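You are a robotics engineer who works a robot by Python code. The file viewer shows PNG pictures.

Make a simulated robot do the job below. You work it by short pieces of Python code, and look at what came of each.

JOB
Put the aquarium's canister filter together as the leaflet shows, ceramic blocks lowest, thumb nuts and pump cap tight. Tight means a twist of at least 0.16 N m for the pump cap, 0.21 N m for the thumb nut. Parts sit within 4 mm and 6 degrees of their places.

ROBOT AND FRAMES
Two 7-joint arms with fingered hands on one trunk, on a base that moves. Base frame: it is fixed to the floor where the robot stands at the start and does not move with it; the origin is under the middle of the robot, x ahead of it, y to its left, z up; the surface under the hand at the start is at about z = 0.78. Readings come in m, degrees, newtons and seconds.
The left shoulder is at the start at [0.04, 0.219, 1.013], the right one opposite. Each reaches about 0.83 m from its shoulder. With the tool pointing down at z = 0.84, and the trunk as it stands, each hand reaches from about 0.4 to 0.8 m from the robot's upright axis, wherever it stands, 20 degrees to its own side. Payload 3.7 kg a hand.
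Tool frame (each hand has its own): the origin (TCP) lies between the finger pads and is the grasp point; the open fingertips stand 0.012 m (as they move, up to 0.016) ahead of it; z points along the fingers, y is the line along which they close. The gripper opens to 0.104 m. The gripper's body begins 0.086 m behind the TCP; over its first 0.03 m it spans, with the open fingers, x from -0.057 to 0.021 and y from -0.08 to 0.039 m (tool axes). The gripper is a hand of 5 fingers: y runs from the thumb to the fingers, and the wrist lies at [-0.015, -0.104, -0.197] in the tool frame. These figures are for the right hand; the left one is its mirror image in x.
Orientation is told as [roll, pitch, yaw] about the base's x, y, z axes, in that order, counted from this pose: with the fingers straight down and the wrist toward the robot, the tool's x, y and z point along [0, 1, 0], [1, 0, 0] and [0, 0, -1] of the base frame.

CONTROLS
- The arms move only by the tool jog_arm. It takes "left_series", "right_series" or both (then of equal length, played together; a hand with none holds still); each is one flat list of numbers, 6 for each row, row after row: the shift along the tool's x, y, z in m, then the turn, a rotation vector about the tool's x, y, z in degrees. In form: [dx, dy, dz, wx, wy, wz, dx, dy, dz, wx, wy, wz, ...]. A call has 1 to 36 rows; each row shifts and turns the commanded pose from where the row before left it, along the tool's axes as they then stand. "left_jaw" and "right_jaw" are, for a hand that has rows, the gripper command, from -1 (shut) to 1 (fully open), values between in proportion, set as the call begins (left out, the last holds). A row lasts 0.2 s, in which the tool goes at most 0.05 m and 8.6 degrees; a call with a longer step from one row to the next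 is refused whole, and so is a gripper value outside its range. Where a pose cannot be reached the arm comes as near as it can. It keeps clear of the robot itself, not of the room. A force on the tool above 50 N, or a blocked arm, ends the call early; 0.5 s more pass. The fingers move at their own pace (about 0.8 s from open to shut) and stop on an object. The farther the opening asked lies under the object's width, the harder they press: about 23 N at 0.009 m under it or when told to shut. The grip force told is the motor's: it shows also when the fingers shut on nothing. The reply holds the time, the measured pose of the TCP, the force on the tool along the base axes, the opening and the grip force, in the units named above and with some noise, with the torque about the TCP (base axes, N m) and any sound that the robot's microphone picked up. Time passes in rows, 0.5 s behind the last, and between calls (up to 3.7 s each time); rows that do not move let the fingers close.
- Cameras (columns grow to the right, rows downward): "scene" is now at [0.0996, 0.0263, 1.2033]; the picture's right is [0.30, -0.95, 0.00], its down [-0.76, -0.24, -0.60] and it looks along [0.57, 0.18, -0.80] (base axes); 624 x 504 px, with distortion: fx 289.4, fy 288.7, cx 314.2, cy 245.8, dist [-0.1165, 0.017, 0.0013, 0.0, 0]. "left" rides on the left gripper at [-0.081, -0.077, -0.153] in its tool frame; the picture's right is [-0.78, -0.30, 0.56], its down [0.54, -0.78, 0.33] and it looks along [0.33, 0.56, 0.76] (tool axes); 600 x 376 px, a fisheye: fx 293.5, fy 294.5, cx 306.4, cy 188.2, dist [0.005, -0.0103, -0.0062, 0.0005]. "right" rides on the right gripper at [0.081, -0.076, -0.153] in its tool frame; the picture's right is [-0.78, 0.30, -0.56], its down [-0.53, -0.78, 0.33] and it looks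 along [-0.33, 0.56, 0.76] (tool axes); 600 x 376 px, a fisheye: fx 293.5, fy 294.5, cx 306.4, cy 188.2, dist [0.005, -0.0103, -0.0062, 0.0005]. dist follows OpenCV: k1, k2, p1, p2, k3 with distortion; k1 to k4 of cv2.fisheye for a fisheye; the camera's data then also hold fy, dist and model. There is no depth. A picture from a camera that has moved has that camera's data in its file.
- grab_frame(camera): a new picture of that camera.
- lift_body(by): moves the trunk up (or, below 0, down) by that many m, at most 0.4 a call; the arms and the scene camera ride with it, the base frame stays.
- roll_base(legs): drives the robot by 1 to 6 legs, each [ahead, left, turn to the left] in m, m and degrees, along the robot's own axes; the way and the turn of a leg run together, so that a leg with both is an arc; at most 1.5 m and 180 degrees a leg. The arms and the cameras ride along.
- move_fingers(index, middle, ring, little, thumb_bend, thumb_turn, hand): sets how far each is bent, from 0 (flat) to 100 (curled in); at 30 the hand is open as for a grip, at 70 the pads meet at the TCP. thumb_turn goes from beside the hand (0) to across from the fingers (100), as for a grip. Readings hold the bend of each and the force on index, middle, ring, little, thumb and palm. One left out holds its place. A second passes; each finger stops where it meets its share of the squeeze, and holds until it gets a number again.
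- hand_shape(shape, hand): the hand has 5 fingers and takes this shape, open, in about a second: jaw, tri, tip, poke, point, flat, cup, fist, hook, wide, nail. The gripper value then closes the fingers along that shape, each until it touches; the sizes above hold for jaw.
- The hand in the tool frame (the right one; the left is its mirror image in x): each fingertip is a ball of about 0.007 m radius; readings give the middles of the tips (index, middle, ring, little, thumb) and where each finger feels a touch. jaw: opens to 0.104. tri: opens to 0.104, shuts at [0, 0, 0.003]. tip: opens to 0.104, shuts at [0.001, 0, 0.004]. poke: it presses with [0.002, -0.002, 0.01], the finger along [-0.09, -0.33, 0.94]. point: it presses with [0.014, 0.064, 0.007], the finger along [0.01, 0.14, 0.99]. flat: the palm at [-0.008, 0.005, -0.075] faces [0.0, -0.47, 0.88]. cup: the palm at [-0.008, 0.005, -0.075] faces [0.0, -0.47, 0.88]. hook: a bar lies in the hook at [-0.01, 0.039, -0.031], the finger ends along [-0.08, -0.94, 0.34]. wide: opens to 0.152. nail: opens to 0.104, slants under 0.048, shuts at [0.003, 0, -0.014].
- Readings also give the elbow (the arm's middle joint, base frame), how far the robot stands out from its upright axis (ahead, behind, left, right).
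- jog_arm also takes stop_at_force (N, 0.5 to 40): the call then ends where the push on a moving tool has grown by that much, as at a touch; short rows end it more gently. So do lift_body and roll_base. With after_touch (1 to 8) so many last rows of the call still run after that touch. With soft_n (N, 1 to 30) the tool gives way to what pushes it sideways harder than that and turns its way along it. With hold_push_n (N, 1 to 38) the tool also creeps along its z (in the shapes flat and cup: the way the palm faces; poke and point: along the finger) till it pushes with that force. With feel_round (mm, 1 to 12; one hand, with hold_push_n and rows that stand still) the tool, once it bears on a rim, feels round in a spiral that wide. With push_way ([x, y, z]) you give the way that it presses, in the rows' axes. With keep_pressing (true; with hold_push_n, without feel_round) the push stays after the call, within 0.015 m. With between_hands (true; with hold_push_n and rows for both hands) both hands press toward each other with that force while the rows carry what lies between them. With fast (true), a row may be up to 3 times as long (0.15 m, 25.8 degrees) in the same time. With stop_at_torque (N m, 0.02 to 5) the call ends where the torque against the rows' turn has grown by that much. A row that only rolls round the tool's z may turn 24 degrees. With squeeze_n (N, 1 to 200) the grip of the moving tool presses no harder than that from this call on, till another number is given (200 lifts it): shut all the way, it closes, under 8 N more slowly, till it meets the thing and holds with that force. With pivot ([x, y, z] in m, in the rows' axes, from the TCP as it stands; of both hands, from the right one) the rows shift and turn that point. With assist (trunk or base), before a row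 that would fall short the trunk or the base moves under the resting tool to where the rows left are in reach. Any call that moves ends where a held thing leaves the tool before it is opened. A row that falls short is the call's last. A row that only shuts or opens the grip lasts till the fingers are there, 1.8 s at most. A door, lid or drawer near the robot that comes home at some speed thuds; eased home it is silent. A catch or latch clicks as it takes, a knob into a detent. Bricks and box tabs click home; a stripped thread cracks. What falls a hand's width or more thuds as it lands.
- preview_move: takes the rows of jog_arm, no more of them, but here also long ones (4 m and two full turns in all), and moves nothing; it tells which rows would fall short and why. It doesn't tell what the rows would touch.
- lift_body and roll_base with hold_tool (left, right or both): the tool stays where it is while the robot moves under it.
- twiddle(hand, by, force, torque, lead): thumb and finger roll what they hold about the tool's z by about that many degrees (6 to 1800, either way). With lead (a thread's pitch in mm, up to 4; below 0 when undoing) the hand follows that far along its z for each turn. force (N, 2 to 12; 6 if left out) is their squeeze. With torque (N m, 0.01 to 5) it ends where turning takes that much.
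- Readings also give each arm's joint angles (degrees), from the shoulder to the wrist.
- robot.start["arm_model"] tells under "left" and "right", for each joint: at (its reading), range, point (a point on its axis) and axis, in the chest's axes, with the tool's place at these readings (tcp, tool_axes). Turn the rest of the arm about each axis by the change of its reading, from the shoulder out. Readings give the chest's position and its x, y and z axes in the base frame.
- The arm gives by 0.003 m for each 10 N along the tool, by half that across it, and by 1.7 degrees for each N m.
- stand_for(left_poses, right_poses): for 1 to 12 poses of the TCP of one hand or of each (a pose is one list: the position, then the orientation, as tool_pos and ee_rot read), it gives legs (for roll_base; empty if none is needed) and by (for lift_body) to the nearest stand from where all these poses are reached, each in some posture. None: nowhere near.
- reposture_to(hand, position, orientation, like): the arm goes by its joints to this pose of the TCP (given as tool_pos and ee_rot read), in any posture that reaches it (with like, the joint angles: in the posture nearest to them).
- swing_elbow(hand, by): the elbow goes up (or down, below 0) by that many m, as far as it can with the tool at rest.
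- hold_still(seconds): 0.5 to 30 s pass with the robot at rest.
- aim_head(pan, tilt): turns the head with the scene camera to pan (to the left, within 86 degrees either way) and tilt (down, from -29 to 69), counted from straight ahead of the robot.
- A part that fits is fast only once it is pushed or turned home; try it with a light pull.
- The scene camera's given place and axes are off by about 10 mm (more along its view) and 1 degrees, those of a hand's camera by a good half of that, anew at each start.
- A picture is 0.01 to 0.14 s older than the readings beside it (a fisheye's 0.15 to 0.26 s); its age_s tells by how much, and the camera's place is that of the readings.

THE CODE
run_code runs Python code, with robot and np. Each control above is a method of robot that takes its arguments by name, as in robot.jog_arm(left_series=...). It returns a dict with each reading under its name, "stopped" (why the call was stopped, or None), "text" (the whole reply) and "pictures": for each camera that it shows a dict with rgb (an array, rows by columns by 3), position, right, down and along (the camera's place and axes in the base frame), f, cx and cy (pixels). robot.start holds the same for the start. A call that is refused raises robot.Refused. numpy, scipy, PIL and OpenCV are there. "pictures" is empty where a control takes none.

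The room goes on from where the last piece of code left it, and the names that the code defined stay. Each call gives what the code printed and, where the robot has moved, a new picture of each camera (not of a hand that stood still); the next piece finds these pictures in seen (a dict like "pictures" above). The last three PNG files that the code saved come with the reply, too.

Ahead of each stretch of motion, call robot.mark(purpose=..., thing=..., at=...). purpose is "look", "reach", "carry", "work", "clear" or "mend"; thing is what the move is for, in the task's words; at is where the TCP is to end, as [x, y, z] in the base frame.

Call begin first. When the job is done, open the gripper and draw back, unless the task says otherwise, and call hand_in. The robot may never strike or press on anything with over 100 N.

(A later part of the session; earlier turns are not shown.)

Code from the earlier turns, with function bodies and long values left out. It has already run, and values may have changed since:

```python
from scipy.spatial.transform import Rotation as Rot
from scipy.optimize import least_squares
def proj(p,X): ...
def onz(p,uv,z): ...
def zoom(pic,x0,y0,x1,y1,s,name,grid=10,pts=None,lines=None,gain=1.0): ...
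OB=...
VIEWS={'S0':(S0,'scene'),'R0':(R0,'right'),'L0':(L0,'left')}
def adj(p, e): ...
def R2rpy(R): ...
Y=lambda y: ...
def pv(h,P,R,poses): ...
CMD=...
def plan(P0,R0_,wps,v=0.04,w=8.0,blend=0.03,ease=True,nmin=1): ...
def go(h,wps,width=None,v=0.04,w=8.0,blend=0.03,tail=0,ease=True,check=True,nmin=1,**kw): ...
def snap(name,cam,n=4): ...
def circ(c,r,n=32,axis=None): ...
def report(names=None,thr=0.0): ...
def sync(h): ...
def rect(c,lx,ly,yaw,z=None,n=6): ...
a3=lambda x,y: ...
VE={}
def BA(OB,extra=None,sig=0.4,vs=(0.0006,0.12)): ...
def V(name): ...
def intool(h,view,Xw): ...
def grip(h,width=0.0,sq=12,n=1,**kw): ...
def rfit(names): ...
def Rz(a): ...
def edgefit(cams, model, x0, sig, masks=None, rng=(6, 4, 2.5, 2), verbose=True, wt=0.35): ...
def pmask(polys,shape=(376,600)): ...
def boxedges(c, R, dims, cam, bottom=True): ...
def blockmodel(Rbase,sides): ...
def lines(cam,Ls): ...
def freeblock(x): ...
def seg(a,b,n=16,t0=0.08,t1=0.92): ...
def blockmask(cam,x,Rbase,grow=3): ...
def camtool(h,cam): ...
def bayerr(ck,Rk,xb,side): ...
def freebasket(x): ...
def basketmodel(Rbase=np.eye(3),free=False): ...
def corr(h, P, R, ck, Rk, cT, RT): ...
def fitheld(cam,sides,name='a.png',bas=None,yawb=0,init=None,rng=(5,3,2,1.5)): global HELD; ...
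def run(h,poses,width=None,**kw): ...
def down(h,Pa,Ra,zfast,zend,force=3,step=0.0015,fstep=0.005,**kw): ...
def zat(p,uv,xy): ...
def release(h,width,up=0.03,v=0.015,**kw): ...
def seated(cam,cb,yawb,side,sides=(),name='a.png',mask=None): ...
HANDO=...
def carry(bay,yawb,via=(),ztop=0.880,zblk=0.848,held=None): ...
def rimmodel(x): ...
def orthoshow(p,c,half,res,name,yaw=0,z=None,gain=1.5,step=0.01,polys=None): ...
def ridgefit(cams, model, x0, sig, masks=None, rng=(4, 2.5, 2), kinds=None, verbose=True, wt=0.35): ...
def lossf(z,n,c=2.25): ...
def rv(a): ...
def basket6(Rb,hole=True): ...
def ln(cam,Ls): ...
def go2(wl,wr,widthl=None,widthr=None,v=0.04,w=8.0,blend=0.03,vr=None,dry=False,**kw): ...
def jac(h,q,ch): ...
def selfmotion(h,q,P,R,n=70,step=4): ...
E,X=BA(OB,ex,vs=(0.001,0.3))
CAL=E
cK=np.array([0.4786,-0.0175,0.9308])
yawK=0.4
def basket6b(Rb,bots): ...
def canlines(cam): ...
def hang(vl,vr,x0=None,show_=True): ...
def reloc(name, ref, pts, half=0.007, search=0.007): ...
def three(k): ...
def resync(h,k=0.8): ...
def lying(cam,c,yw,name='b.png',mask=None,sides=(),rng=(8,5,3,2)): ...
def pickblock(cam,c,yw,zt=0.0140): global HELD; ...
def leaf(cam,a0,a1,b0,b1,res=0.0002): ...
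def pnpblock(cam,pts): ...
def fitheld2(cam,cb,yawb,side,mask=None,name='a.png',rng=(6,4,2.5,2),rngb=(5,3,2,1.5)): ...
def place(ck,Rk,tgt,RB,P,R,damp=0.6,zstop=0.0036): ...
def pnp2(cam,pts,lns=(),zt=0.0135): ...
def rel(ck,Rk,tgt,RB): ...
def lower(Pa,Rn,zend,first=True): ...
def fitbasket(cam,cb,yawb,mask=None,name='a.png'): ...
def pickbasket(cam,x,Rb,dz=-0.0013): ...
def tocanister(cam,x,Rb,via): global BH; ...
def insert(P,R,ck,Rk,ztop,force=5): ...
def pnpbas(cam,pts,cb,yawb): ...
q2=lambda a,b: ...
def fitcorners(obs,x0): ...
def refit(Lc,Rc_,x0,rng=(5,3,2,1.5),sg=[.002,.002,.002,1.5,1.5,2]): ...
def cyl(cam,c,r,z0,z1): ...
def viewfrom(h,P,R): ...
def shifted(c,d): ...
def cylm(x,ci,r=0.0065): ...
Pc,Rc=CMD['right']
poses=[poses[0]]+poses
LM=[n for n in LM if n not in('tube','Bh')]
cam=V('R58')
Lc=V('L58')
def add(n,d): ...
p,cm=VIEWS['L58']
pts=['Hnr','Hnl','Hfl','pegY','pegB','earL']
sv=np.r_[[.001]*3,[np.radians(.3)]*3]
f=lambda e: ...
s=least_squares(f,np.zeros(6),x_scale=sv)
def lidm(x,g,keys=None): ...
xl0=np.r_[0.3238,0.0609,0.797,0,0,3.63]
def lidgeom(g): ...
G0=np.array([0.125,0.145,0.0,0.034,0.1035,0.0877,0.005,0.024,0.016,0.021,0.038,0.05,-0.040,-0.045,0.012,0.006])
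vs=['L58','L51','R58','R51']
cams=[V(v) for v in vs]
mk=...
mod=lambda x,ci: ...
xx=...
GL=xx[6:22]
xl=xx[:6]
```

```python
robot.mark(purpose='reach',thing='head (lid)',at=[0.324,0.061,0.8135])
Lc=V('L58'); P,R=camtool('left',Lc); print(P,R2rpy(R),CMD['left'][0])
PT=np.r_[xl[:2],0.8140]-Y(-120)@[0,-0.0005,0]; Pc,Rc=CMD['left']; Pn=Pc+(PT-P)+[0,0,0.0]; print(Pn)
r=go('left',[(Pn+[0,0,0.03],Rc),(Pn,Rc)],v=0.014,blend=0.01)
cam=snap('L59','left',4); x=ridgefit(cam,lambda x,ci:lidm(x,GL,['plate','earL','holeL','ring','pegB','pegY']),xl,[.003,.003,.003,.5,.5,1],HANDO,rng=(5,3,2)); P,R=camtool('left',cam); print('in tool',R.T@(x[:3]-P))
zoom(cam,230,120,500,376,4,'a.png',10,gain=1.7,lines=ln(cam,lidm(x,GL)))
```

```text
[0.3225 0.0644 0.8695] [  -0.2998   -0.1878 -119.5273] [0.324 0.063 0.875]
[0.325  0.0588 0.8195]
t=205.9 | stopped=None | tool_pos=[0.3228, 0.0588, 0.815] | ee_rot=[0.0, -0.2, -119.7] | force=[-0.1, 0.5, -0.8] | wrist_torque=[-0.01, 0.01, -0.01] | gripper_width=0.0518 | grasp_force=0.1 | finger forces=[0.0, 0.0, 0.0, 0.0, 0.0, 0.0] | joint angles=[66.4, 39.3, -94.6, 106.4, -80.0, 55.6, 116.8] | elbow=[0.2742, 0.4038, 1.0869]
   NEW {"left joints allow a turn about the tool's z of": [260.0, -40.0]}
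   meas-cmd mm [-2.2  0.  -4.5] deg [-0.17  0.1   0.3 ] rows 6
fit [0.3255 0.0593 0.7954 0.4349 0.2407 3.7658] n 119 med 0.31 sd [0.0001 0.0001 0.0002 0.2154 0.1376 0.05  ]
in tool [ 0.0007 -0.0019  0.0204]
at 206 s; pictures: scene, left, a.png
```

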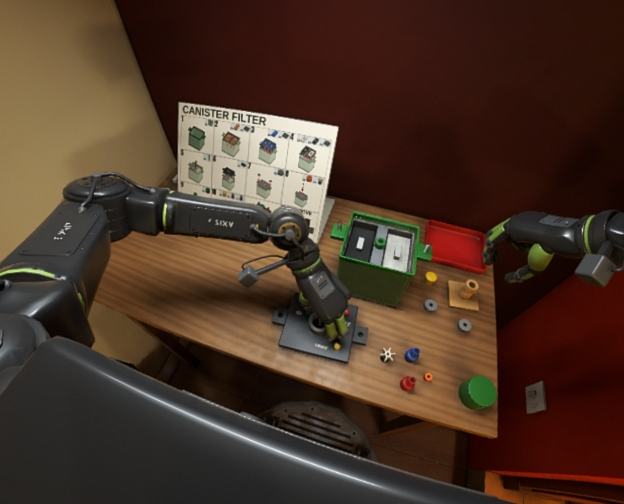

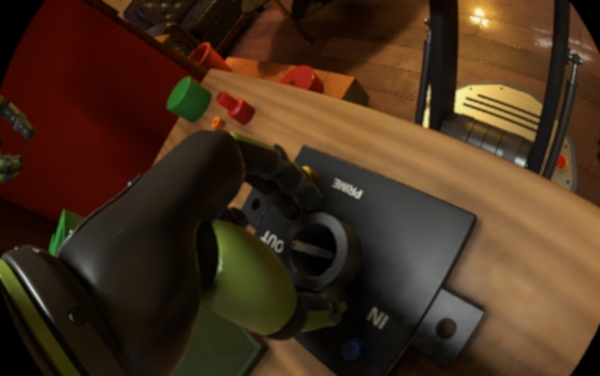

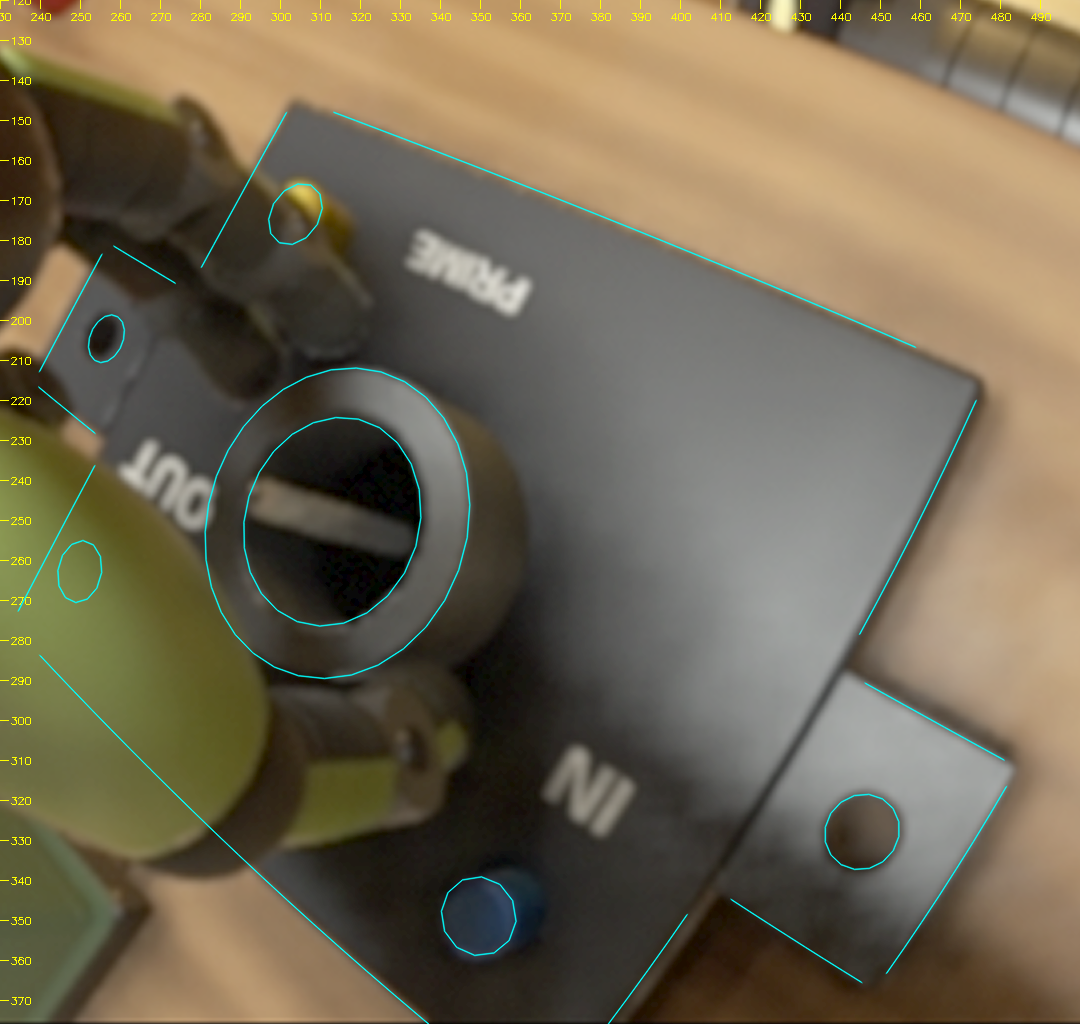

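```python
Pc,Rc=CMD['left']; Pn=Pc+[0.0008,0.0005,-0.0025]
r=run('left',[(Pn,Rc),(Pn,Rc),(Pn,Rc),(Pn,Rc)],width=0.0,squeeze_n=23); print(r['left_fingertips'])
cam=snap('L60','left',4); x=ridgefit(cam,lambda x,ci:lidm(x,GL,['plate','earL','holeL','ring','pegB']),x,[.003,.003,.003,.5,.5,1],HANDO,rng=(5,3,2)); P,R=camtool('left',cam); LH=(R.T@(x[:3]-P),R.T@rv(x[3:6])); print('in tool',LH[0])
```

```text
t=207.1 | stopped=None | tool_pos=[0.3249, 0.0595, 0.8132] | ee_rot=[0.0, -0.1, -119.7] | force=[-1.8, -0.4, 0.7] | wrist_torque=[-0.03, 0.0, -0.04] | gripper_width=0.0391 | grasp_force=22.8 | finger forces=[9.3, 7.6, 0.0, 0.0, 16.5, 0.0] | joint angles=[66.2, 39.2, -94.7, 106.1, -80.0, 55.5, 116.5] | elbow=[0.2775, 0.3997, 1.0876]
   NEW {'left_mean force': [-0.53, -0.48, 0.33], 'left_touch': [[-0.0084, 0.0211, 0.0035], [0.0087, 0.0197, 0.0025], None, None, [-0.0001, -0.0238, 0.0034]], 'right_mean force': [-0.01, 0.06, 0.11], "left joints allow a turn about the tool's z of": [260.0, -40.0]}
   meas-end mm [-0.9  0.2 -3.8] deg [-0.09  0.05  0.3 ] rows 4
[[-0.009, 0.0251, 0.0036], [0.0085, 0.0251, 0.0034], [0.0251, -0.0073, -0.0576], [0.0363, -0.0085, -0.0639], [0.0013, -0.029, 0.0027]]
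fit [0.3255 0.059  0.7955 0.5462 0.2391 3.8515] n 117 med 0.24 sd [0.0001 0.0001 0.0002 0.1911 0.1413 0.0458]
in tool [-0.0001 -0.0013  0.0168]
at 207 s; pictures: scene, left
```

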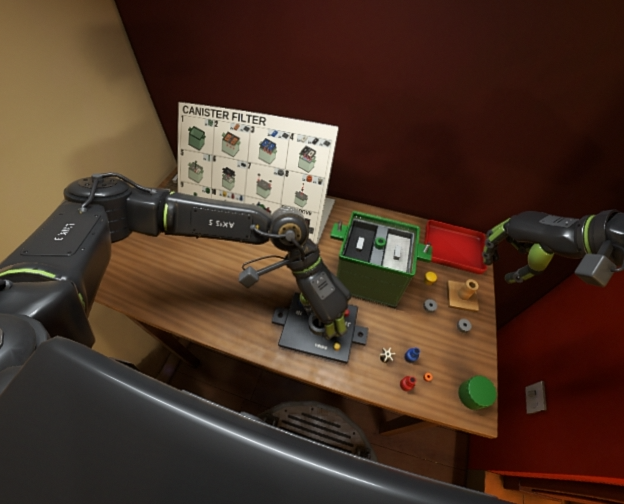

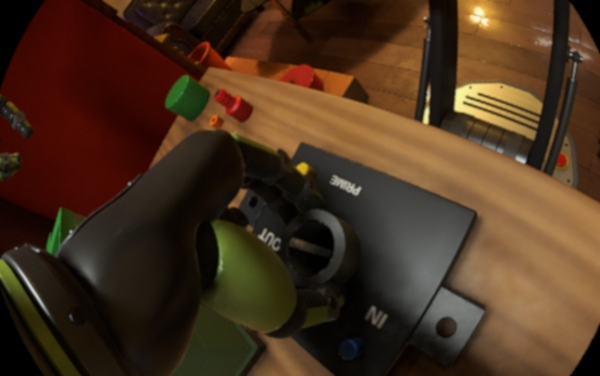

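```python
robot.mark(purpose='carry',thing='head (lid)',at=[0.4786,-0.018,0.956])
Pc,Rc=CMD['left']; RT=Rz(yawK-3.85)@Rc; PT=np.array([cK[0],cK[1],0.975])-RT@LH[0]+[0,0,0.002]
poses=[(Pc+[0,0,0.004],Rc)]+plan(Pc+[0,0,0.004],Rc,[(np.r_[Pc[:2]+[0.003,0],1.035],Rc),(np.r_[PT[:2],1.03],RT),(PT,RT)],v=0.026,blend=0.04)
print(pv('left',Pc,Rc,poses))
r=run('left',poses)
LM=[n for n in LM if n not in('earL','earR','pegB','pegR','pegY','Hfl','Hnl','Hfr','Hnr')]
three(61); Lc,Rc_,S=V('L61'),V('R61'),V('S61')
zoom(Lc,230,120,500,376,4,'a.png',10,gain=1.7); zoom(Rc_,180,0,350,160,6.5,'b.png',10,gain=1.7); zoom(S,320,180,450,290,8,'c.png',10,gain=1.7)
```

```text
every row is in reach
t=211.7 | stopped=None | tool_pos=[0.4785, -0.0166, 0.9894] | ee_rot=[0.1, -0.1, -123.5] | force=[0.7, 0.3, -4.8] | wrist_torque=[0.01, 0.01, 0.02] | gripper_width=0.0341 | grasp_force=22.9 | finger forces=[11.9, 9.8, 0.0, 0.0, 21.4, 0.1] | joint angles=[85.9, 15.4, -83.1, 68.4, -60.8, 81.5, 107.6] | elbow=[0.3508, 0.2837, 1.1726]
   NEW {'left_touch': [[-0.009, 0.0205, 0.004], [0.0085, 0.0197, 0.0032], None, None, [-0.0014, -0.0239, 0.0025]], "left joints allow a turn about the tool's z of": [280.0, -50.0]}
   meas-end mm [ 0.6  2.1 -4.4] deg [-0.14 -0.03 -0.05] rows 18
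reloc L61 4 [ 0.3 -0.3  0.1] [-0.02  0.28  0.05] rms 0.15
reloc R61 7 [-0.3  0.1 -0.2] [-0.06 -0.09 -0.09] rms 0.14
reloc: too few 2
at 212 s; pictures: scene, left, a.png, b.png, c.png
```

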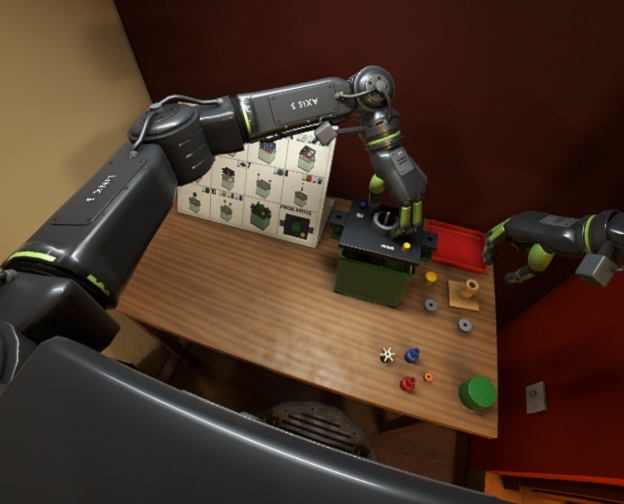

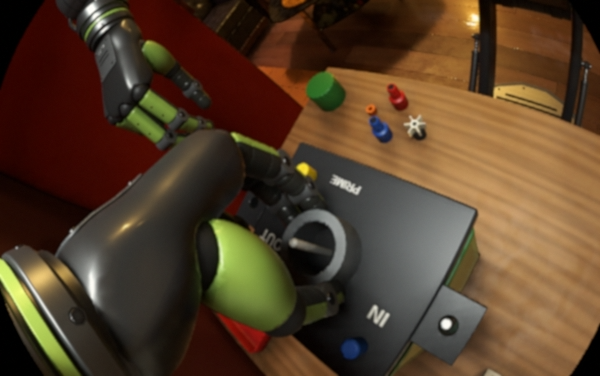

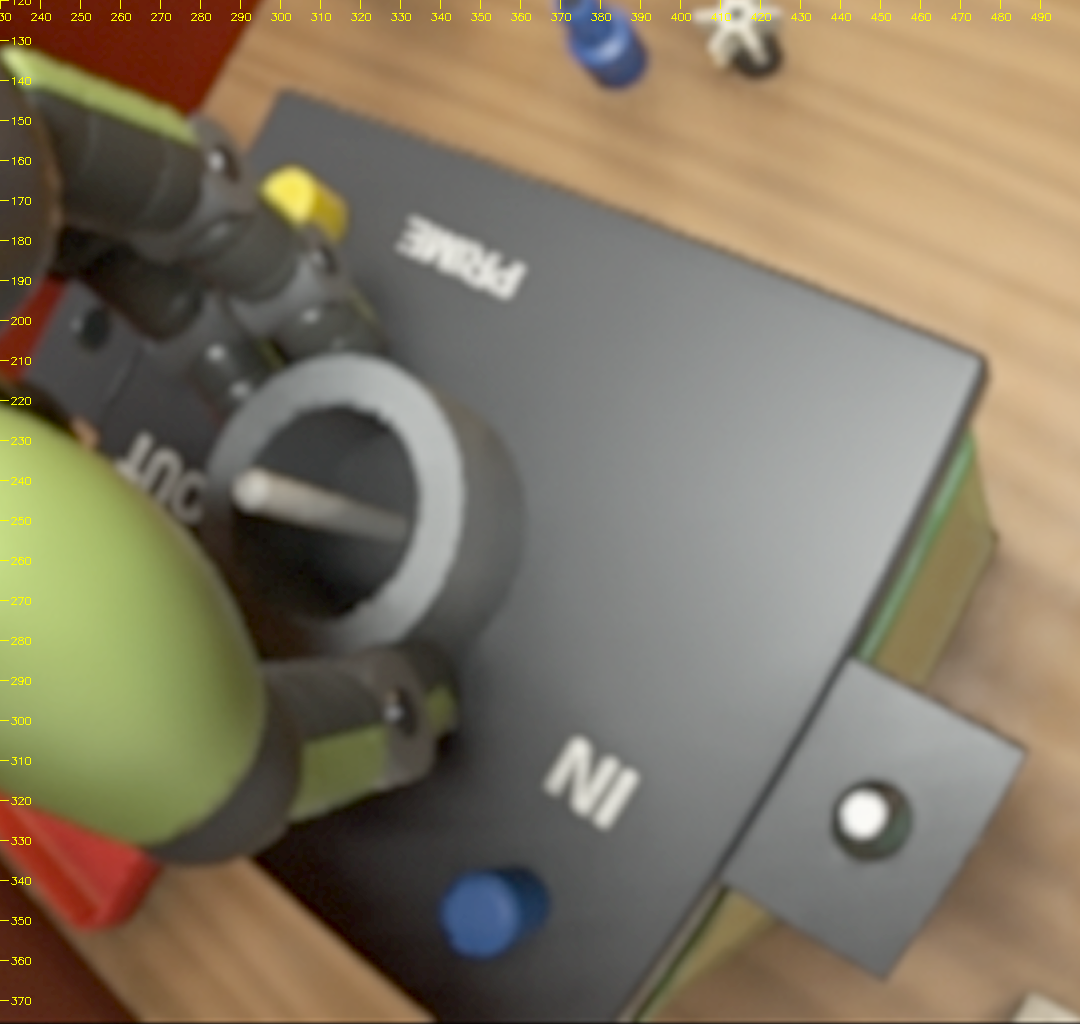

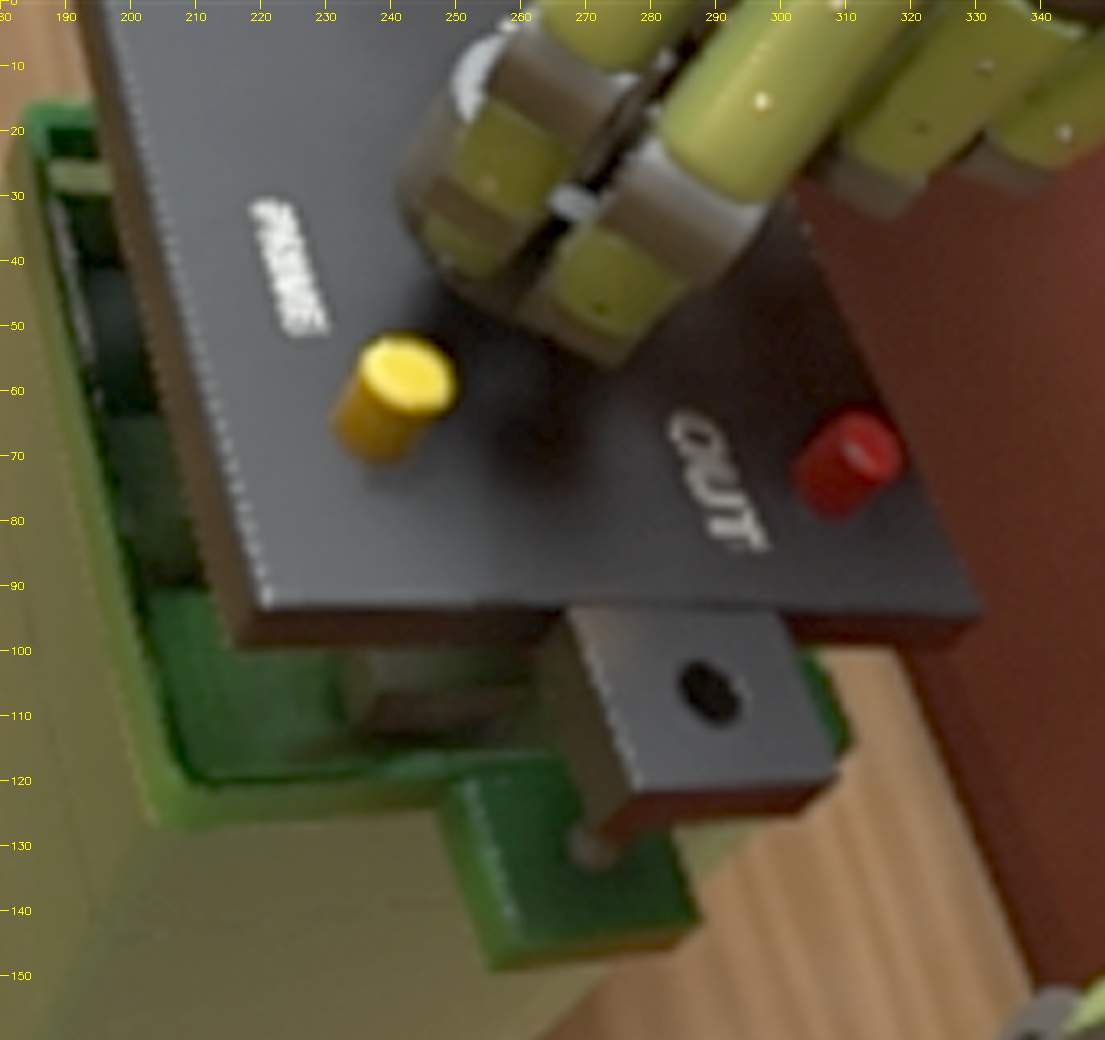

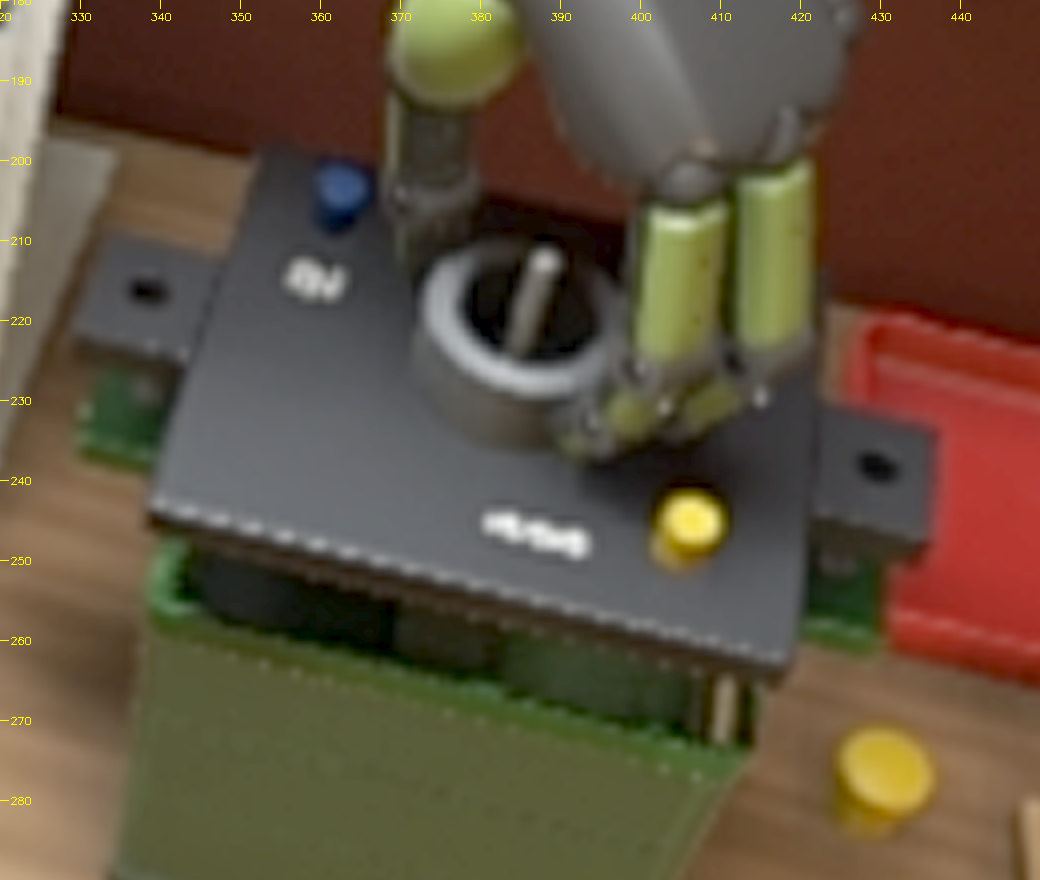

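```python
MRL=pmask([[(238,0),(340,0),(340,38),(300,30),(278,58),(245,45)]])
def lidfit(Lc,Rc_,x0,rng=(5,3,2),mr=None,keysR=('earR','holeR','pegY','pegR')):
    def mod(x,ci):
        if ci==0: return lidm(x,GL,['plate','earL','holeL','ring','pegB'])
        R=rv(x[3:6]); o=lidgeom(GL)['plate']; return lidm(x,GL,list(keysR))+[(o[k]@R.T+x[:3],0) for k in(1,4,5)]
    xa=ridgefit(Lc,lambda x,ci:mod(x,0),x0,[.003,.003,.003,1,1,1.5],HANDO,rng=rng)
    xb=ridgefit([Lc,Rc_],mod,xa,[.003,.003,.003,1,1,1.5],[HANDO,mr],rng=(3,2,1.5))
    zoom(Lc,230,120,500,376,4,'a.png',10,gain=1.7,lines=ln(Lc,mod(xb,0))+[proj(Lc,circ(X['stLt'],0.003))]); zoom(Rc_,180,0,350,160,6.5,'b.png',10,gain=1.7,lines=ln(Rc_,mod(xb,1))+cyl(Rc_,X['stRt'],0.0033,0.931,0.957)+canlines(Rc_))
    return xa,xb
P,R=camtool('left',Lc); x0=np.r_[P+R@LH[0],Rot.from_matrix(R@LH[1]).as_rotvec(degrees=True)]
xa,xb=lidfit(Lc,Rc_,x0,mr=MRL)
sL=onz(Lc,(445.7,323.8),0.957); print('stud L in left cam',sL,X['stLt'])
sR=onz(Rc_,(271.0,130.5),0.931); print('stud R base in right cam',sR,X['stRt'],onz(V('R58'),(282.7,116.6),0.957),onz(V('R58'),(270.6,130.0),0.931))
for x_ in(xa,xb):
    Rk=rv(x_[3:6]); print(x_,'hL',((x_[:3]+Rk@[0,GL[5],0]-sL)*1000).round(1),'hR',((x_[:3]+Rk@[0,-GL[5],0]-X['stRt'])*1000).round(1))
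print('holeR by right cam',onz(Rc_,(289.3,106.6),xb[2]))
```

```text
fit [ 0.4765 -0.0158  0.9714  1.4569  1.4342  0.5868] n 119 med 0.37 sd [0.0001 0.0001 0.0002 0.2496 0.1578 0.0505]
fit [ 0.4766 -0.0156  0.9727  0.5522  0.6564  0.62  ] n 218 med 0.37 sd [0.     0.0001 0.0001 0.1056 0.1118 0.0421]
stud L in left cam [0.4778 0.0694 0.957 ] [0.478  0.0702 0.9572]
stud R base in right cam [ 0.4805 -0.1047  0.931 ] [ 0.4793 -0.1049  0.9567] [ 0.4794 -0.1053  0.957 ] [ 0.4803 -0.1053  0.931 ]
[ 0.4765 -0.0158  0.9714  1.4569  1.4342  0.5868] hL [-2.2  2.5 16.6] hR [-1.9  1.4 12.4]
[ 0.4766 -0.0156  0.9727  0.5522  0.6564  0.62  ] hL [-2.2  2.7 16.6] hR [-1.8  1.6 15.1]
holeR by right cam [ 0.4773 -0.103   0.9727]
at 212 s; pictures: a.png, b.png
```

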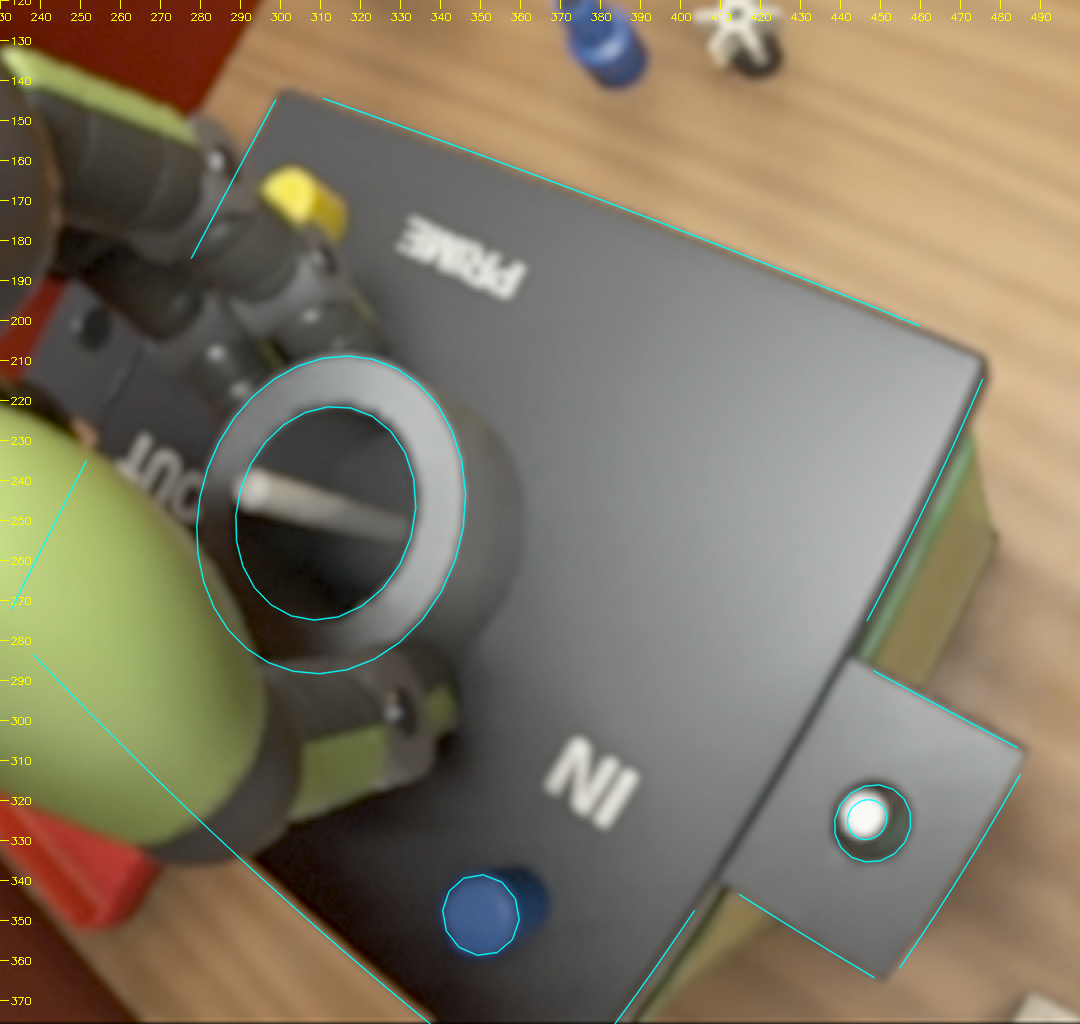

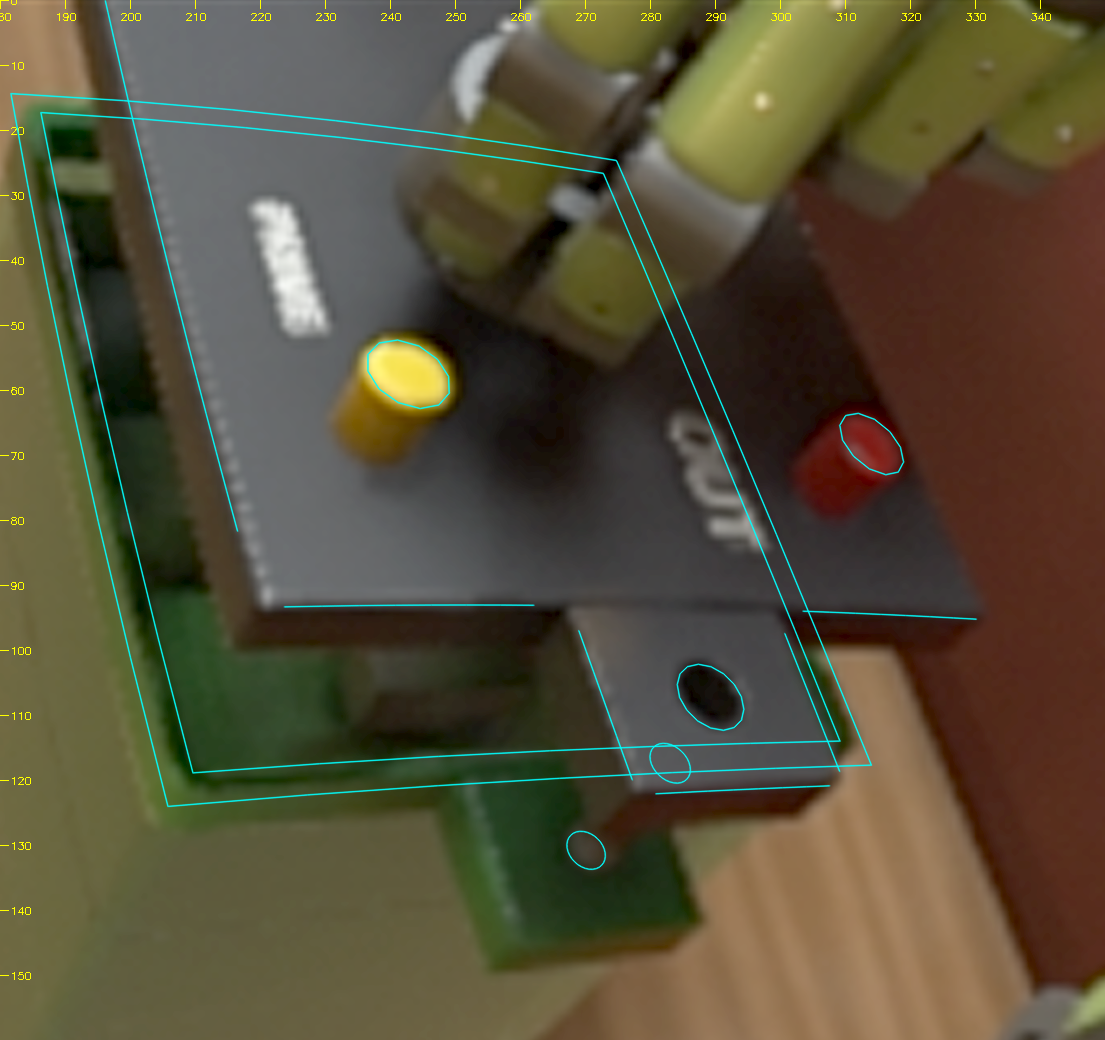

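```python
Pc,Rc=CMD['left']; Pn=Pc+[0.0020,-0.0022,-0.004]; Rn=rv([-0.5,-0.5,-0.15])@Rc
r=go('left',[(Pn,Rn)],v=0.004,tail=1)
snap('L62','left',4); snap('R62','right',4); reloc('L62','L15',LM); reloc('R62','R2',LM); Lc,Rc_=V('L62'),V('R62')
xa,xb=lidfit(Lc,Rc_,xb+[0.002,-0.002,-0.004,-0.5,-0.5,-0.15],mr=MRL)
for x_ in(xa,xb):
    Rk=rv(x_[3:6]); print(x_,'hL',((x_[:3]+Rk@[0,GL[5],0]-X['stLt'])*1000).round(1),'hR',((x_[:3]+Rk@[0,-GL[5],0]-X['stRt'])*1000).round(1))
```

```text
t=212.5 | stopped=None | tool_pos=[0.4793, -0.0209, 0.9858] | ee_rot=[0.7, 0.0, -123.8] | force=[-0.3, 0.1, -5.2] | wrist_torque=[0.01, 0.02, 0.02] | gripper_width=0.0341 | grasp_force=22.9 | finger forces=[11.8, 9.7, 0.0, 0.1, 21.3, 0.0] | joint angles=[85.6, 14.8, -83.3, 67.7, -61.2, 81.1, 106.6] | elbow=[0.3493, 0.2804, 1.1683]
   NEW {'left_touch': [[-0.0091, 0.0198, 0.0044], [0.0081, 0.0201, 0.0042], None, None, [-0.0011, -0.0242, 0.0029]], "left joints allow a turn about the tool's z of": [280.0, -50.0]}
   meas-cmd mm [-0.6 -0.  -4. ] deg [ 0.11 -0.08 -0.2 ] rows 4
reloc L62 4 [ 0.4 -0.5 -0.5] [ 0.06  0.26 -0.38] rms 0.19
reloc R62 7 [-0.3  0.2 -0.2] [-0.05 -0.1  -0.09] rms 0.16
fit [ 0.4777 -0.0196  0.9661  1.0989  0.9996  0.2869] n 120 med 0.37 sd [0.0001 0.0001 0.0002 0.2609 0.151  0.0527]
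fit [ 0.4776 -0.0193  0.9657  1.8695  0.7897  0.1952] n 197 med 0.46 sd [0.     0.0001 0.0001 0.1204 0.128  0.0414]
[ 0.4777 -0.0196  0.9661  1.0989  0.9996  0.2869] hL [-0.7 -2.2 10.6] hR [-1.2 -2.4  7.7]
[ 0.4776 -0.0193  0.9657  1.8695  0.7897  0.1952] hL [-0.7 -1.9 11.4] hR [-1.5 -2.1  6.1]
at 213 s; pictures: scene, left, a.png, b.png
```

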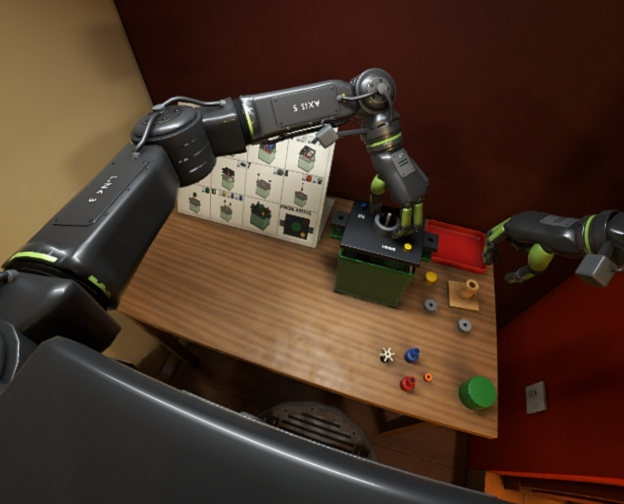

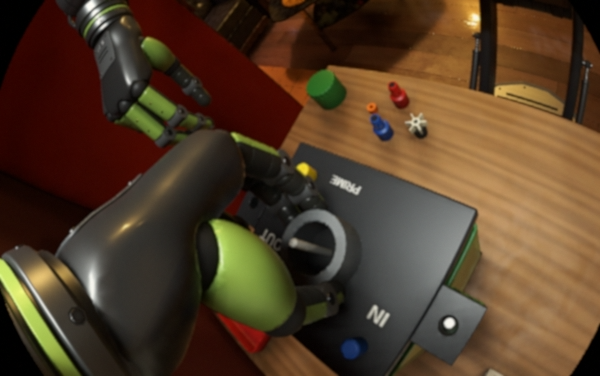

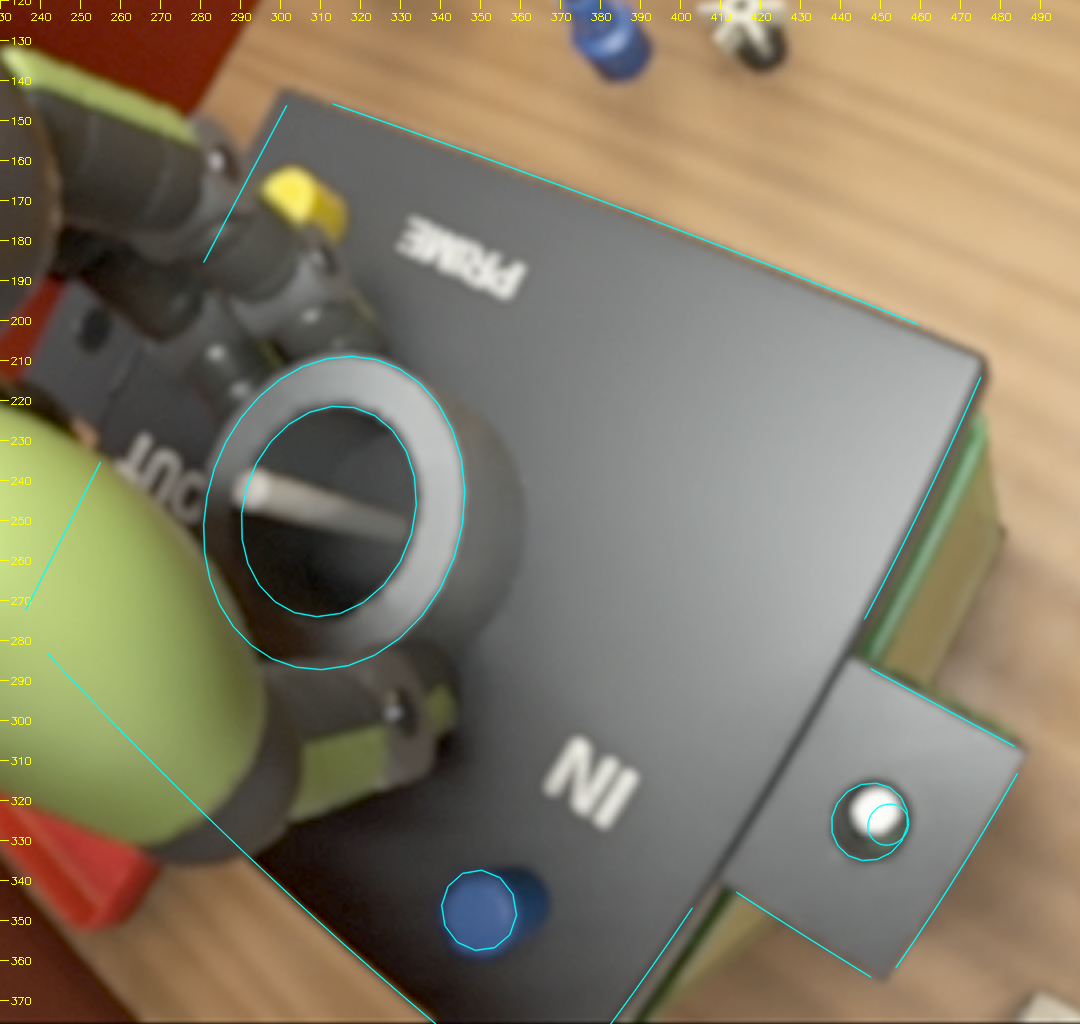

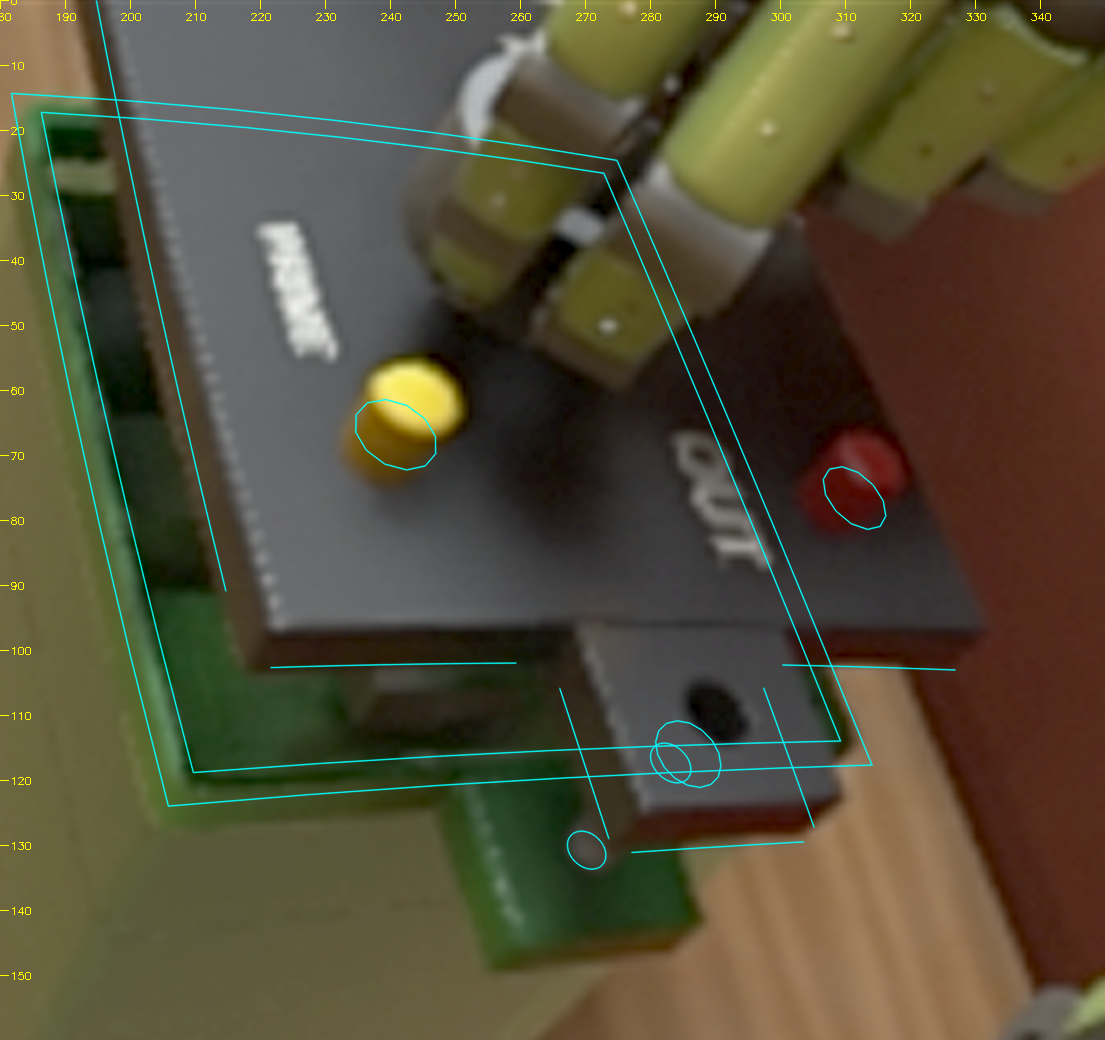

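```python
for zt in(0.9685,0.970):
    print(zt,'L',((onz(Lc,(447.8,325.1),zt)-onz(Lc,(448.7,322.8),0.957))*1000).round(1),'R',((onz(Rc_,(290.2,109.3),zt)-np.array([0.4797,-0.1050,0.957]))*1000).round(1))
print('before L',((onz(V('L61'),(447.8,325.1),0.9727)-onz(V('L61'),(445.7,323.8),0.957))*1000).round(1))
def modR(x,ci=0):
    R=rv(x[3:6]); o=lidgeom(GL)['plate']; return lidm(x,GL,['earR','holeR','pegY','pegR'])+[(o[k]@R.T+x[:3],0) for k in(1,4,5)]
xr=ridgefit(Rc_,modR,np.r_[0.4786,-0.0175,0.969,0.1,0.2,0.4],[.003,.003,.002,.7,.7,1],MRL,rng=(2,1.5))
zoom(Rc_,180,0,350,160,6.5,'b.png',10,gain=1.7,lines=ln(Rc_,modR(xr)))
```

```text
0.9685 L [-0.3  0.9 11.5] R [ 1.1  1.7 11.5]
0.97 L [-0.5  1.  13. ] R [-0.3  0.8 13. ]
before L [-2.3  2.4 15.7]
fit [ 0.4795 -0.0155  0.9681  0.4288  0.448   0.9778] n 100 med 0.25 sd [0.0004 0.0003 0.0005 0.2629 0.2077 0.1753]
at 213 s; pictures: b.png
```

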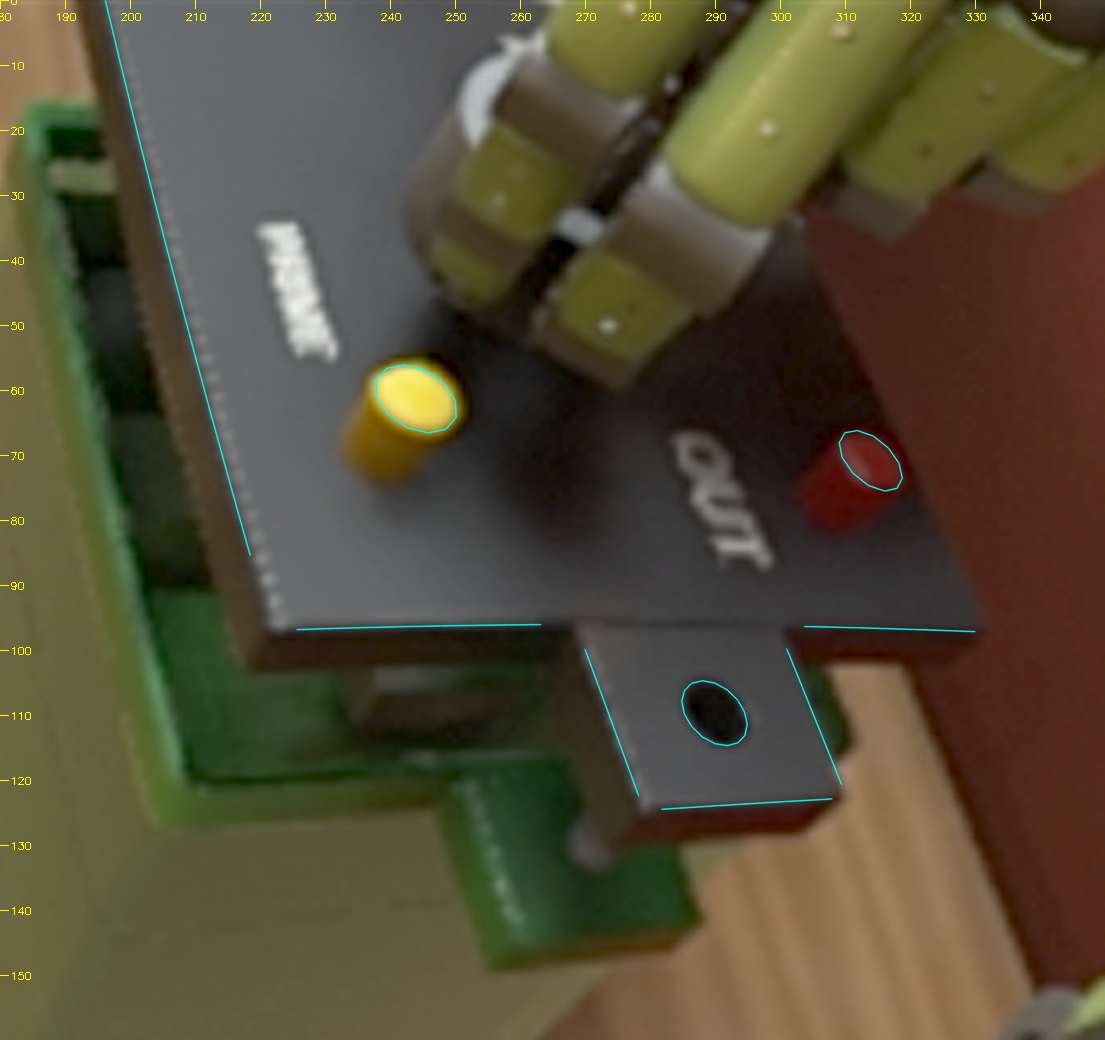

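```python
Pc,Rc=CMD['left']; Pa=Pc+[0,-0.0007,0]
ds=[.0015,.003,.005,.007,.010,.014,.018,.021,.023,.025,.0265,.028,.0295,.031,.0325,.034,.0355]
r=run('left',[(Pa+[0,0,-d],Rc) for d in ds],stop_at_force=7)
if r['stopped']: CMD['left']=(np.r_[Pa[:2],r['left_tool_pos'][2]+0.002],Rc)
snap('L63','left',4); snap('R63','right',4); snap('S63','scene',6); reloc('L63','L15',LM); reloc('R63','R2',LM); Lc,Rc_=V('L63'),V('R63')
xr=ridgefit(Rc_,modR,np.r_[0.4786,-0.0175,r['left_tool_pos'][2]-0.0168,0.1,0.2,0.4],[.003,.003,.002,.7,.7,1],None,rng=(3,2,1.5))
zoom(Lc,230,120,500,376,4,'a.png',10,gain=1.7); zoom(Rc_,170,0,340,160,6.5,'b.png',10,gain=1.7,lines=ln(Rc_,modR(xr))); zoom(V('S63'),320,180,450,290,8,'c.png',10,gain=1.7)
```

```text
t=215.9 | stopped=stopped in row 14 (left hand): the force on the tool changed by as much as was asked; the commanded pose now lies on the row's line, as far along as the tool got | tool_pos=[0.4794, -0.0197, 0.9609] | ee_rot=[0.8, 0.0, -123.8] | force=[0.2, 0.2, -2.3] | wrist_torque=[0.01, 0.01, -0.02] | gripper_width=0.0341 | grasp_force=22.4 | finger forces=[12.0, 10.0, 0.0, 0.1, 21.9, 0.1] | joint angles=[83.3, 14.8, -84.2, 67.7, -62.4, 79.2, 105.3] | elbow=[0.3489, 0.2797, 1.1571]
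   NEW {'left_touch': [[-0.0087, 0.0199, 0.0043], [0.0081, 0.0197, 0.0041], None, None, [-0.0013, -0.0256, 0.0024]], "left joints allow a turn about the tool's z of": [280.0, -50.0], 'stopped in row 14 (left hand)': "the force on the tool changed by as much as was asked; the commanded pose now lies on the row's line, as far along as the tool got"}
   meas-end mm [-0.5  1.9  6.6] deg [ 0.06 -0.17 -0.2 ] rows 17
reloc L63 3 [ 0.2 -0.4 -0.1] [0.23 0.41 0.04] rms 0.09
reloc R63 8 [-0.4  0.4 -0.4] [-0.03 -0.03 -0.12] rms 0.23
fit [ 0.4778 -0.0175  0.9434  0.6115 -0.026   0.522 ] n 101 med 0.21 sd [0.0004 0.0003 0.0006 0.2863 0.2439 0.1717]
at 216 s; pictures: scene, left, a.png, b.png, c.png
```

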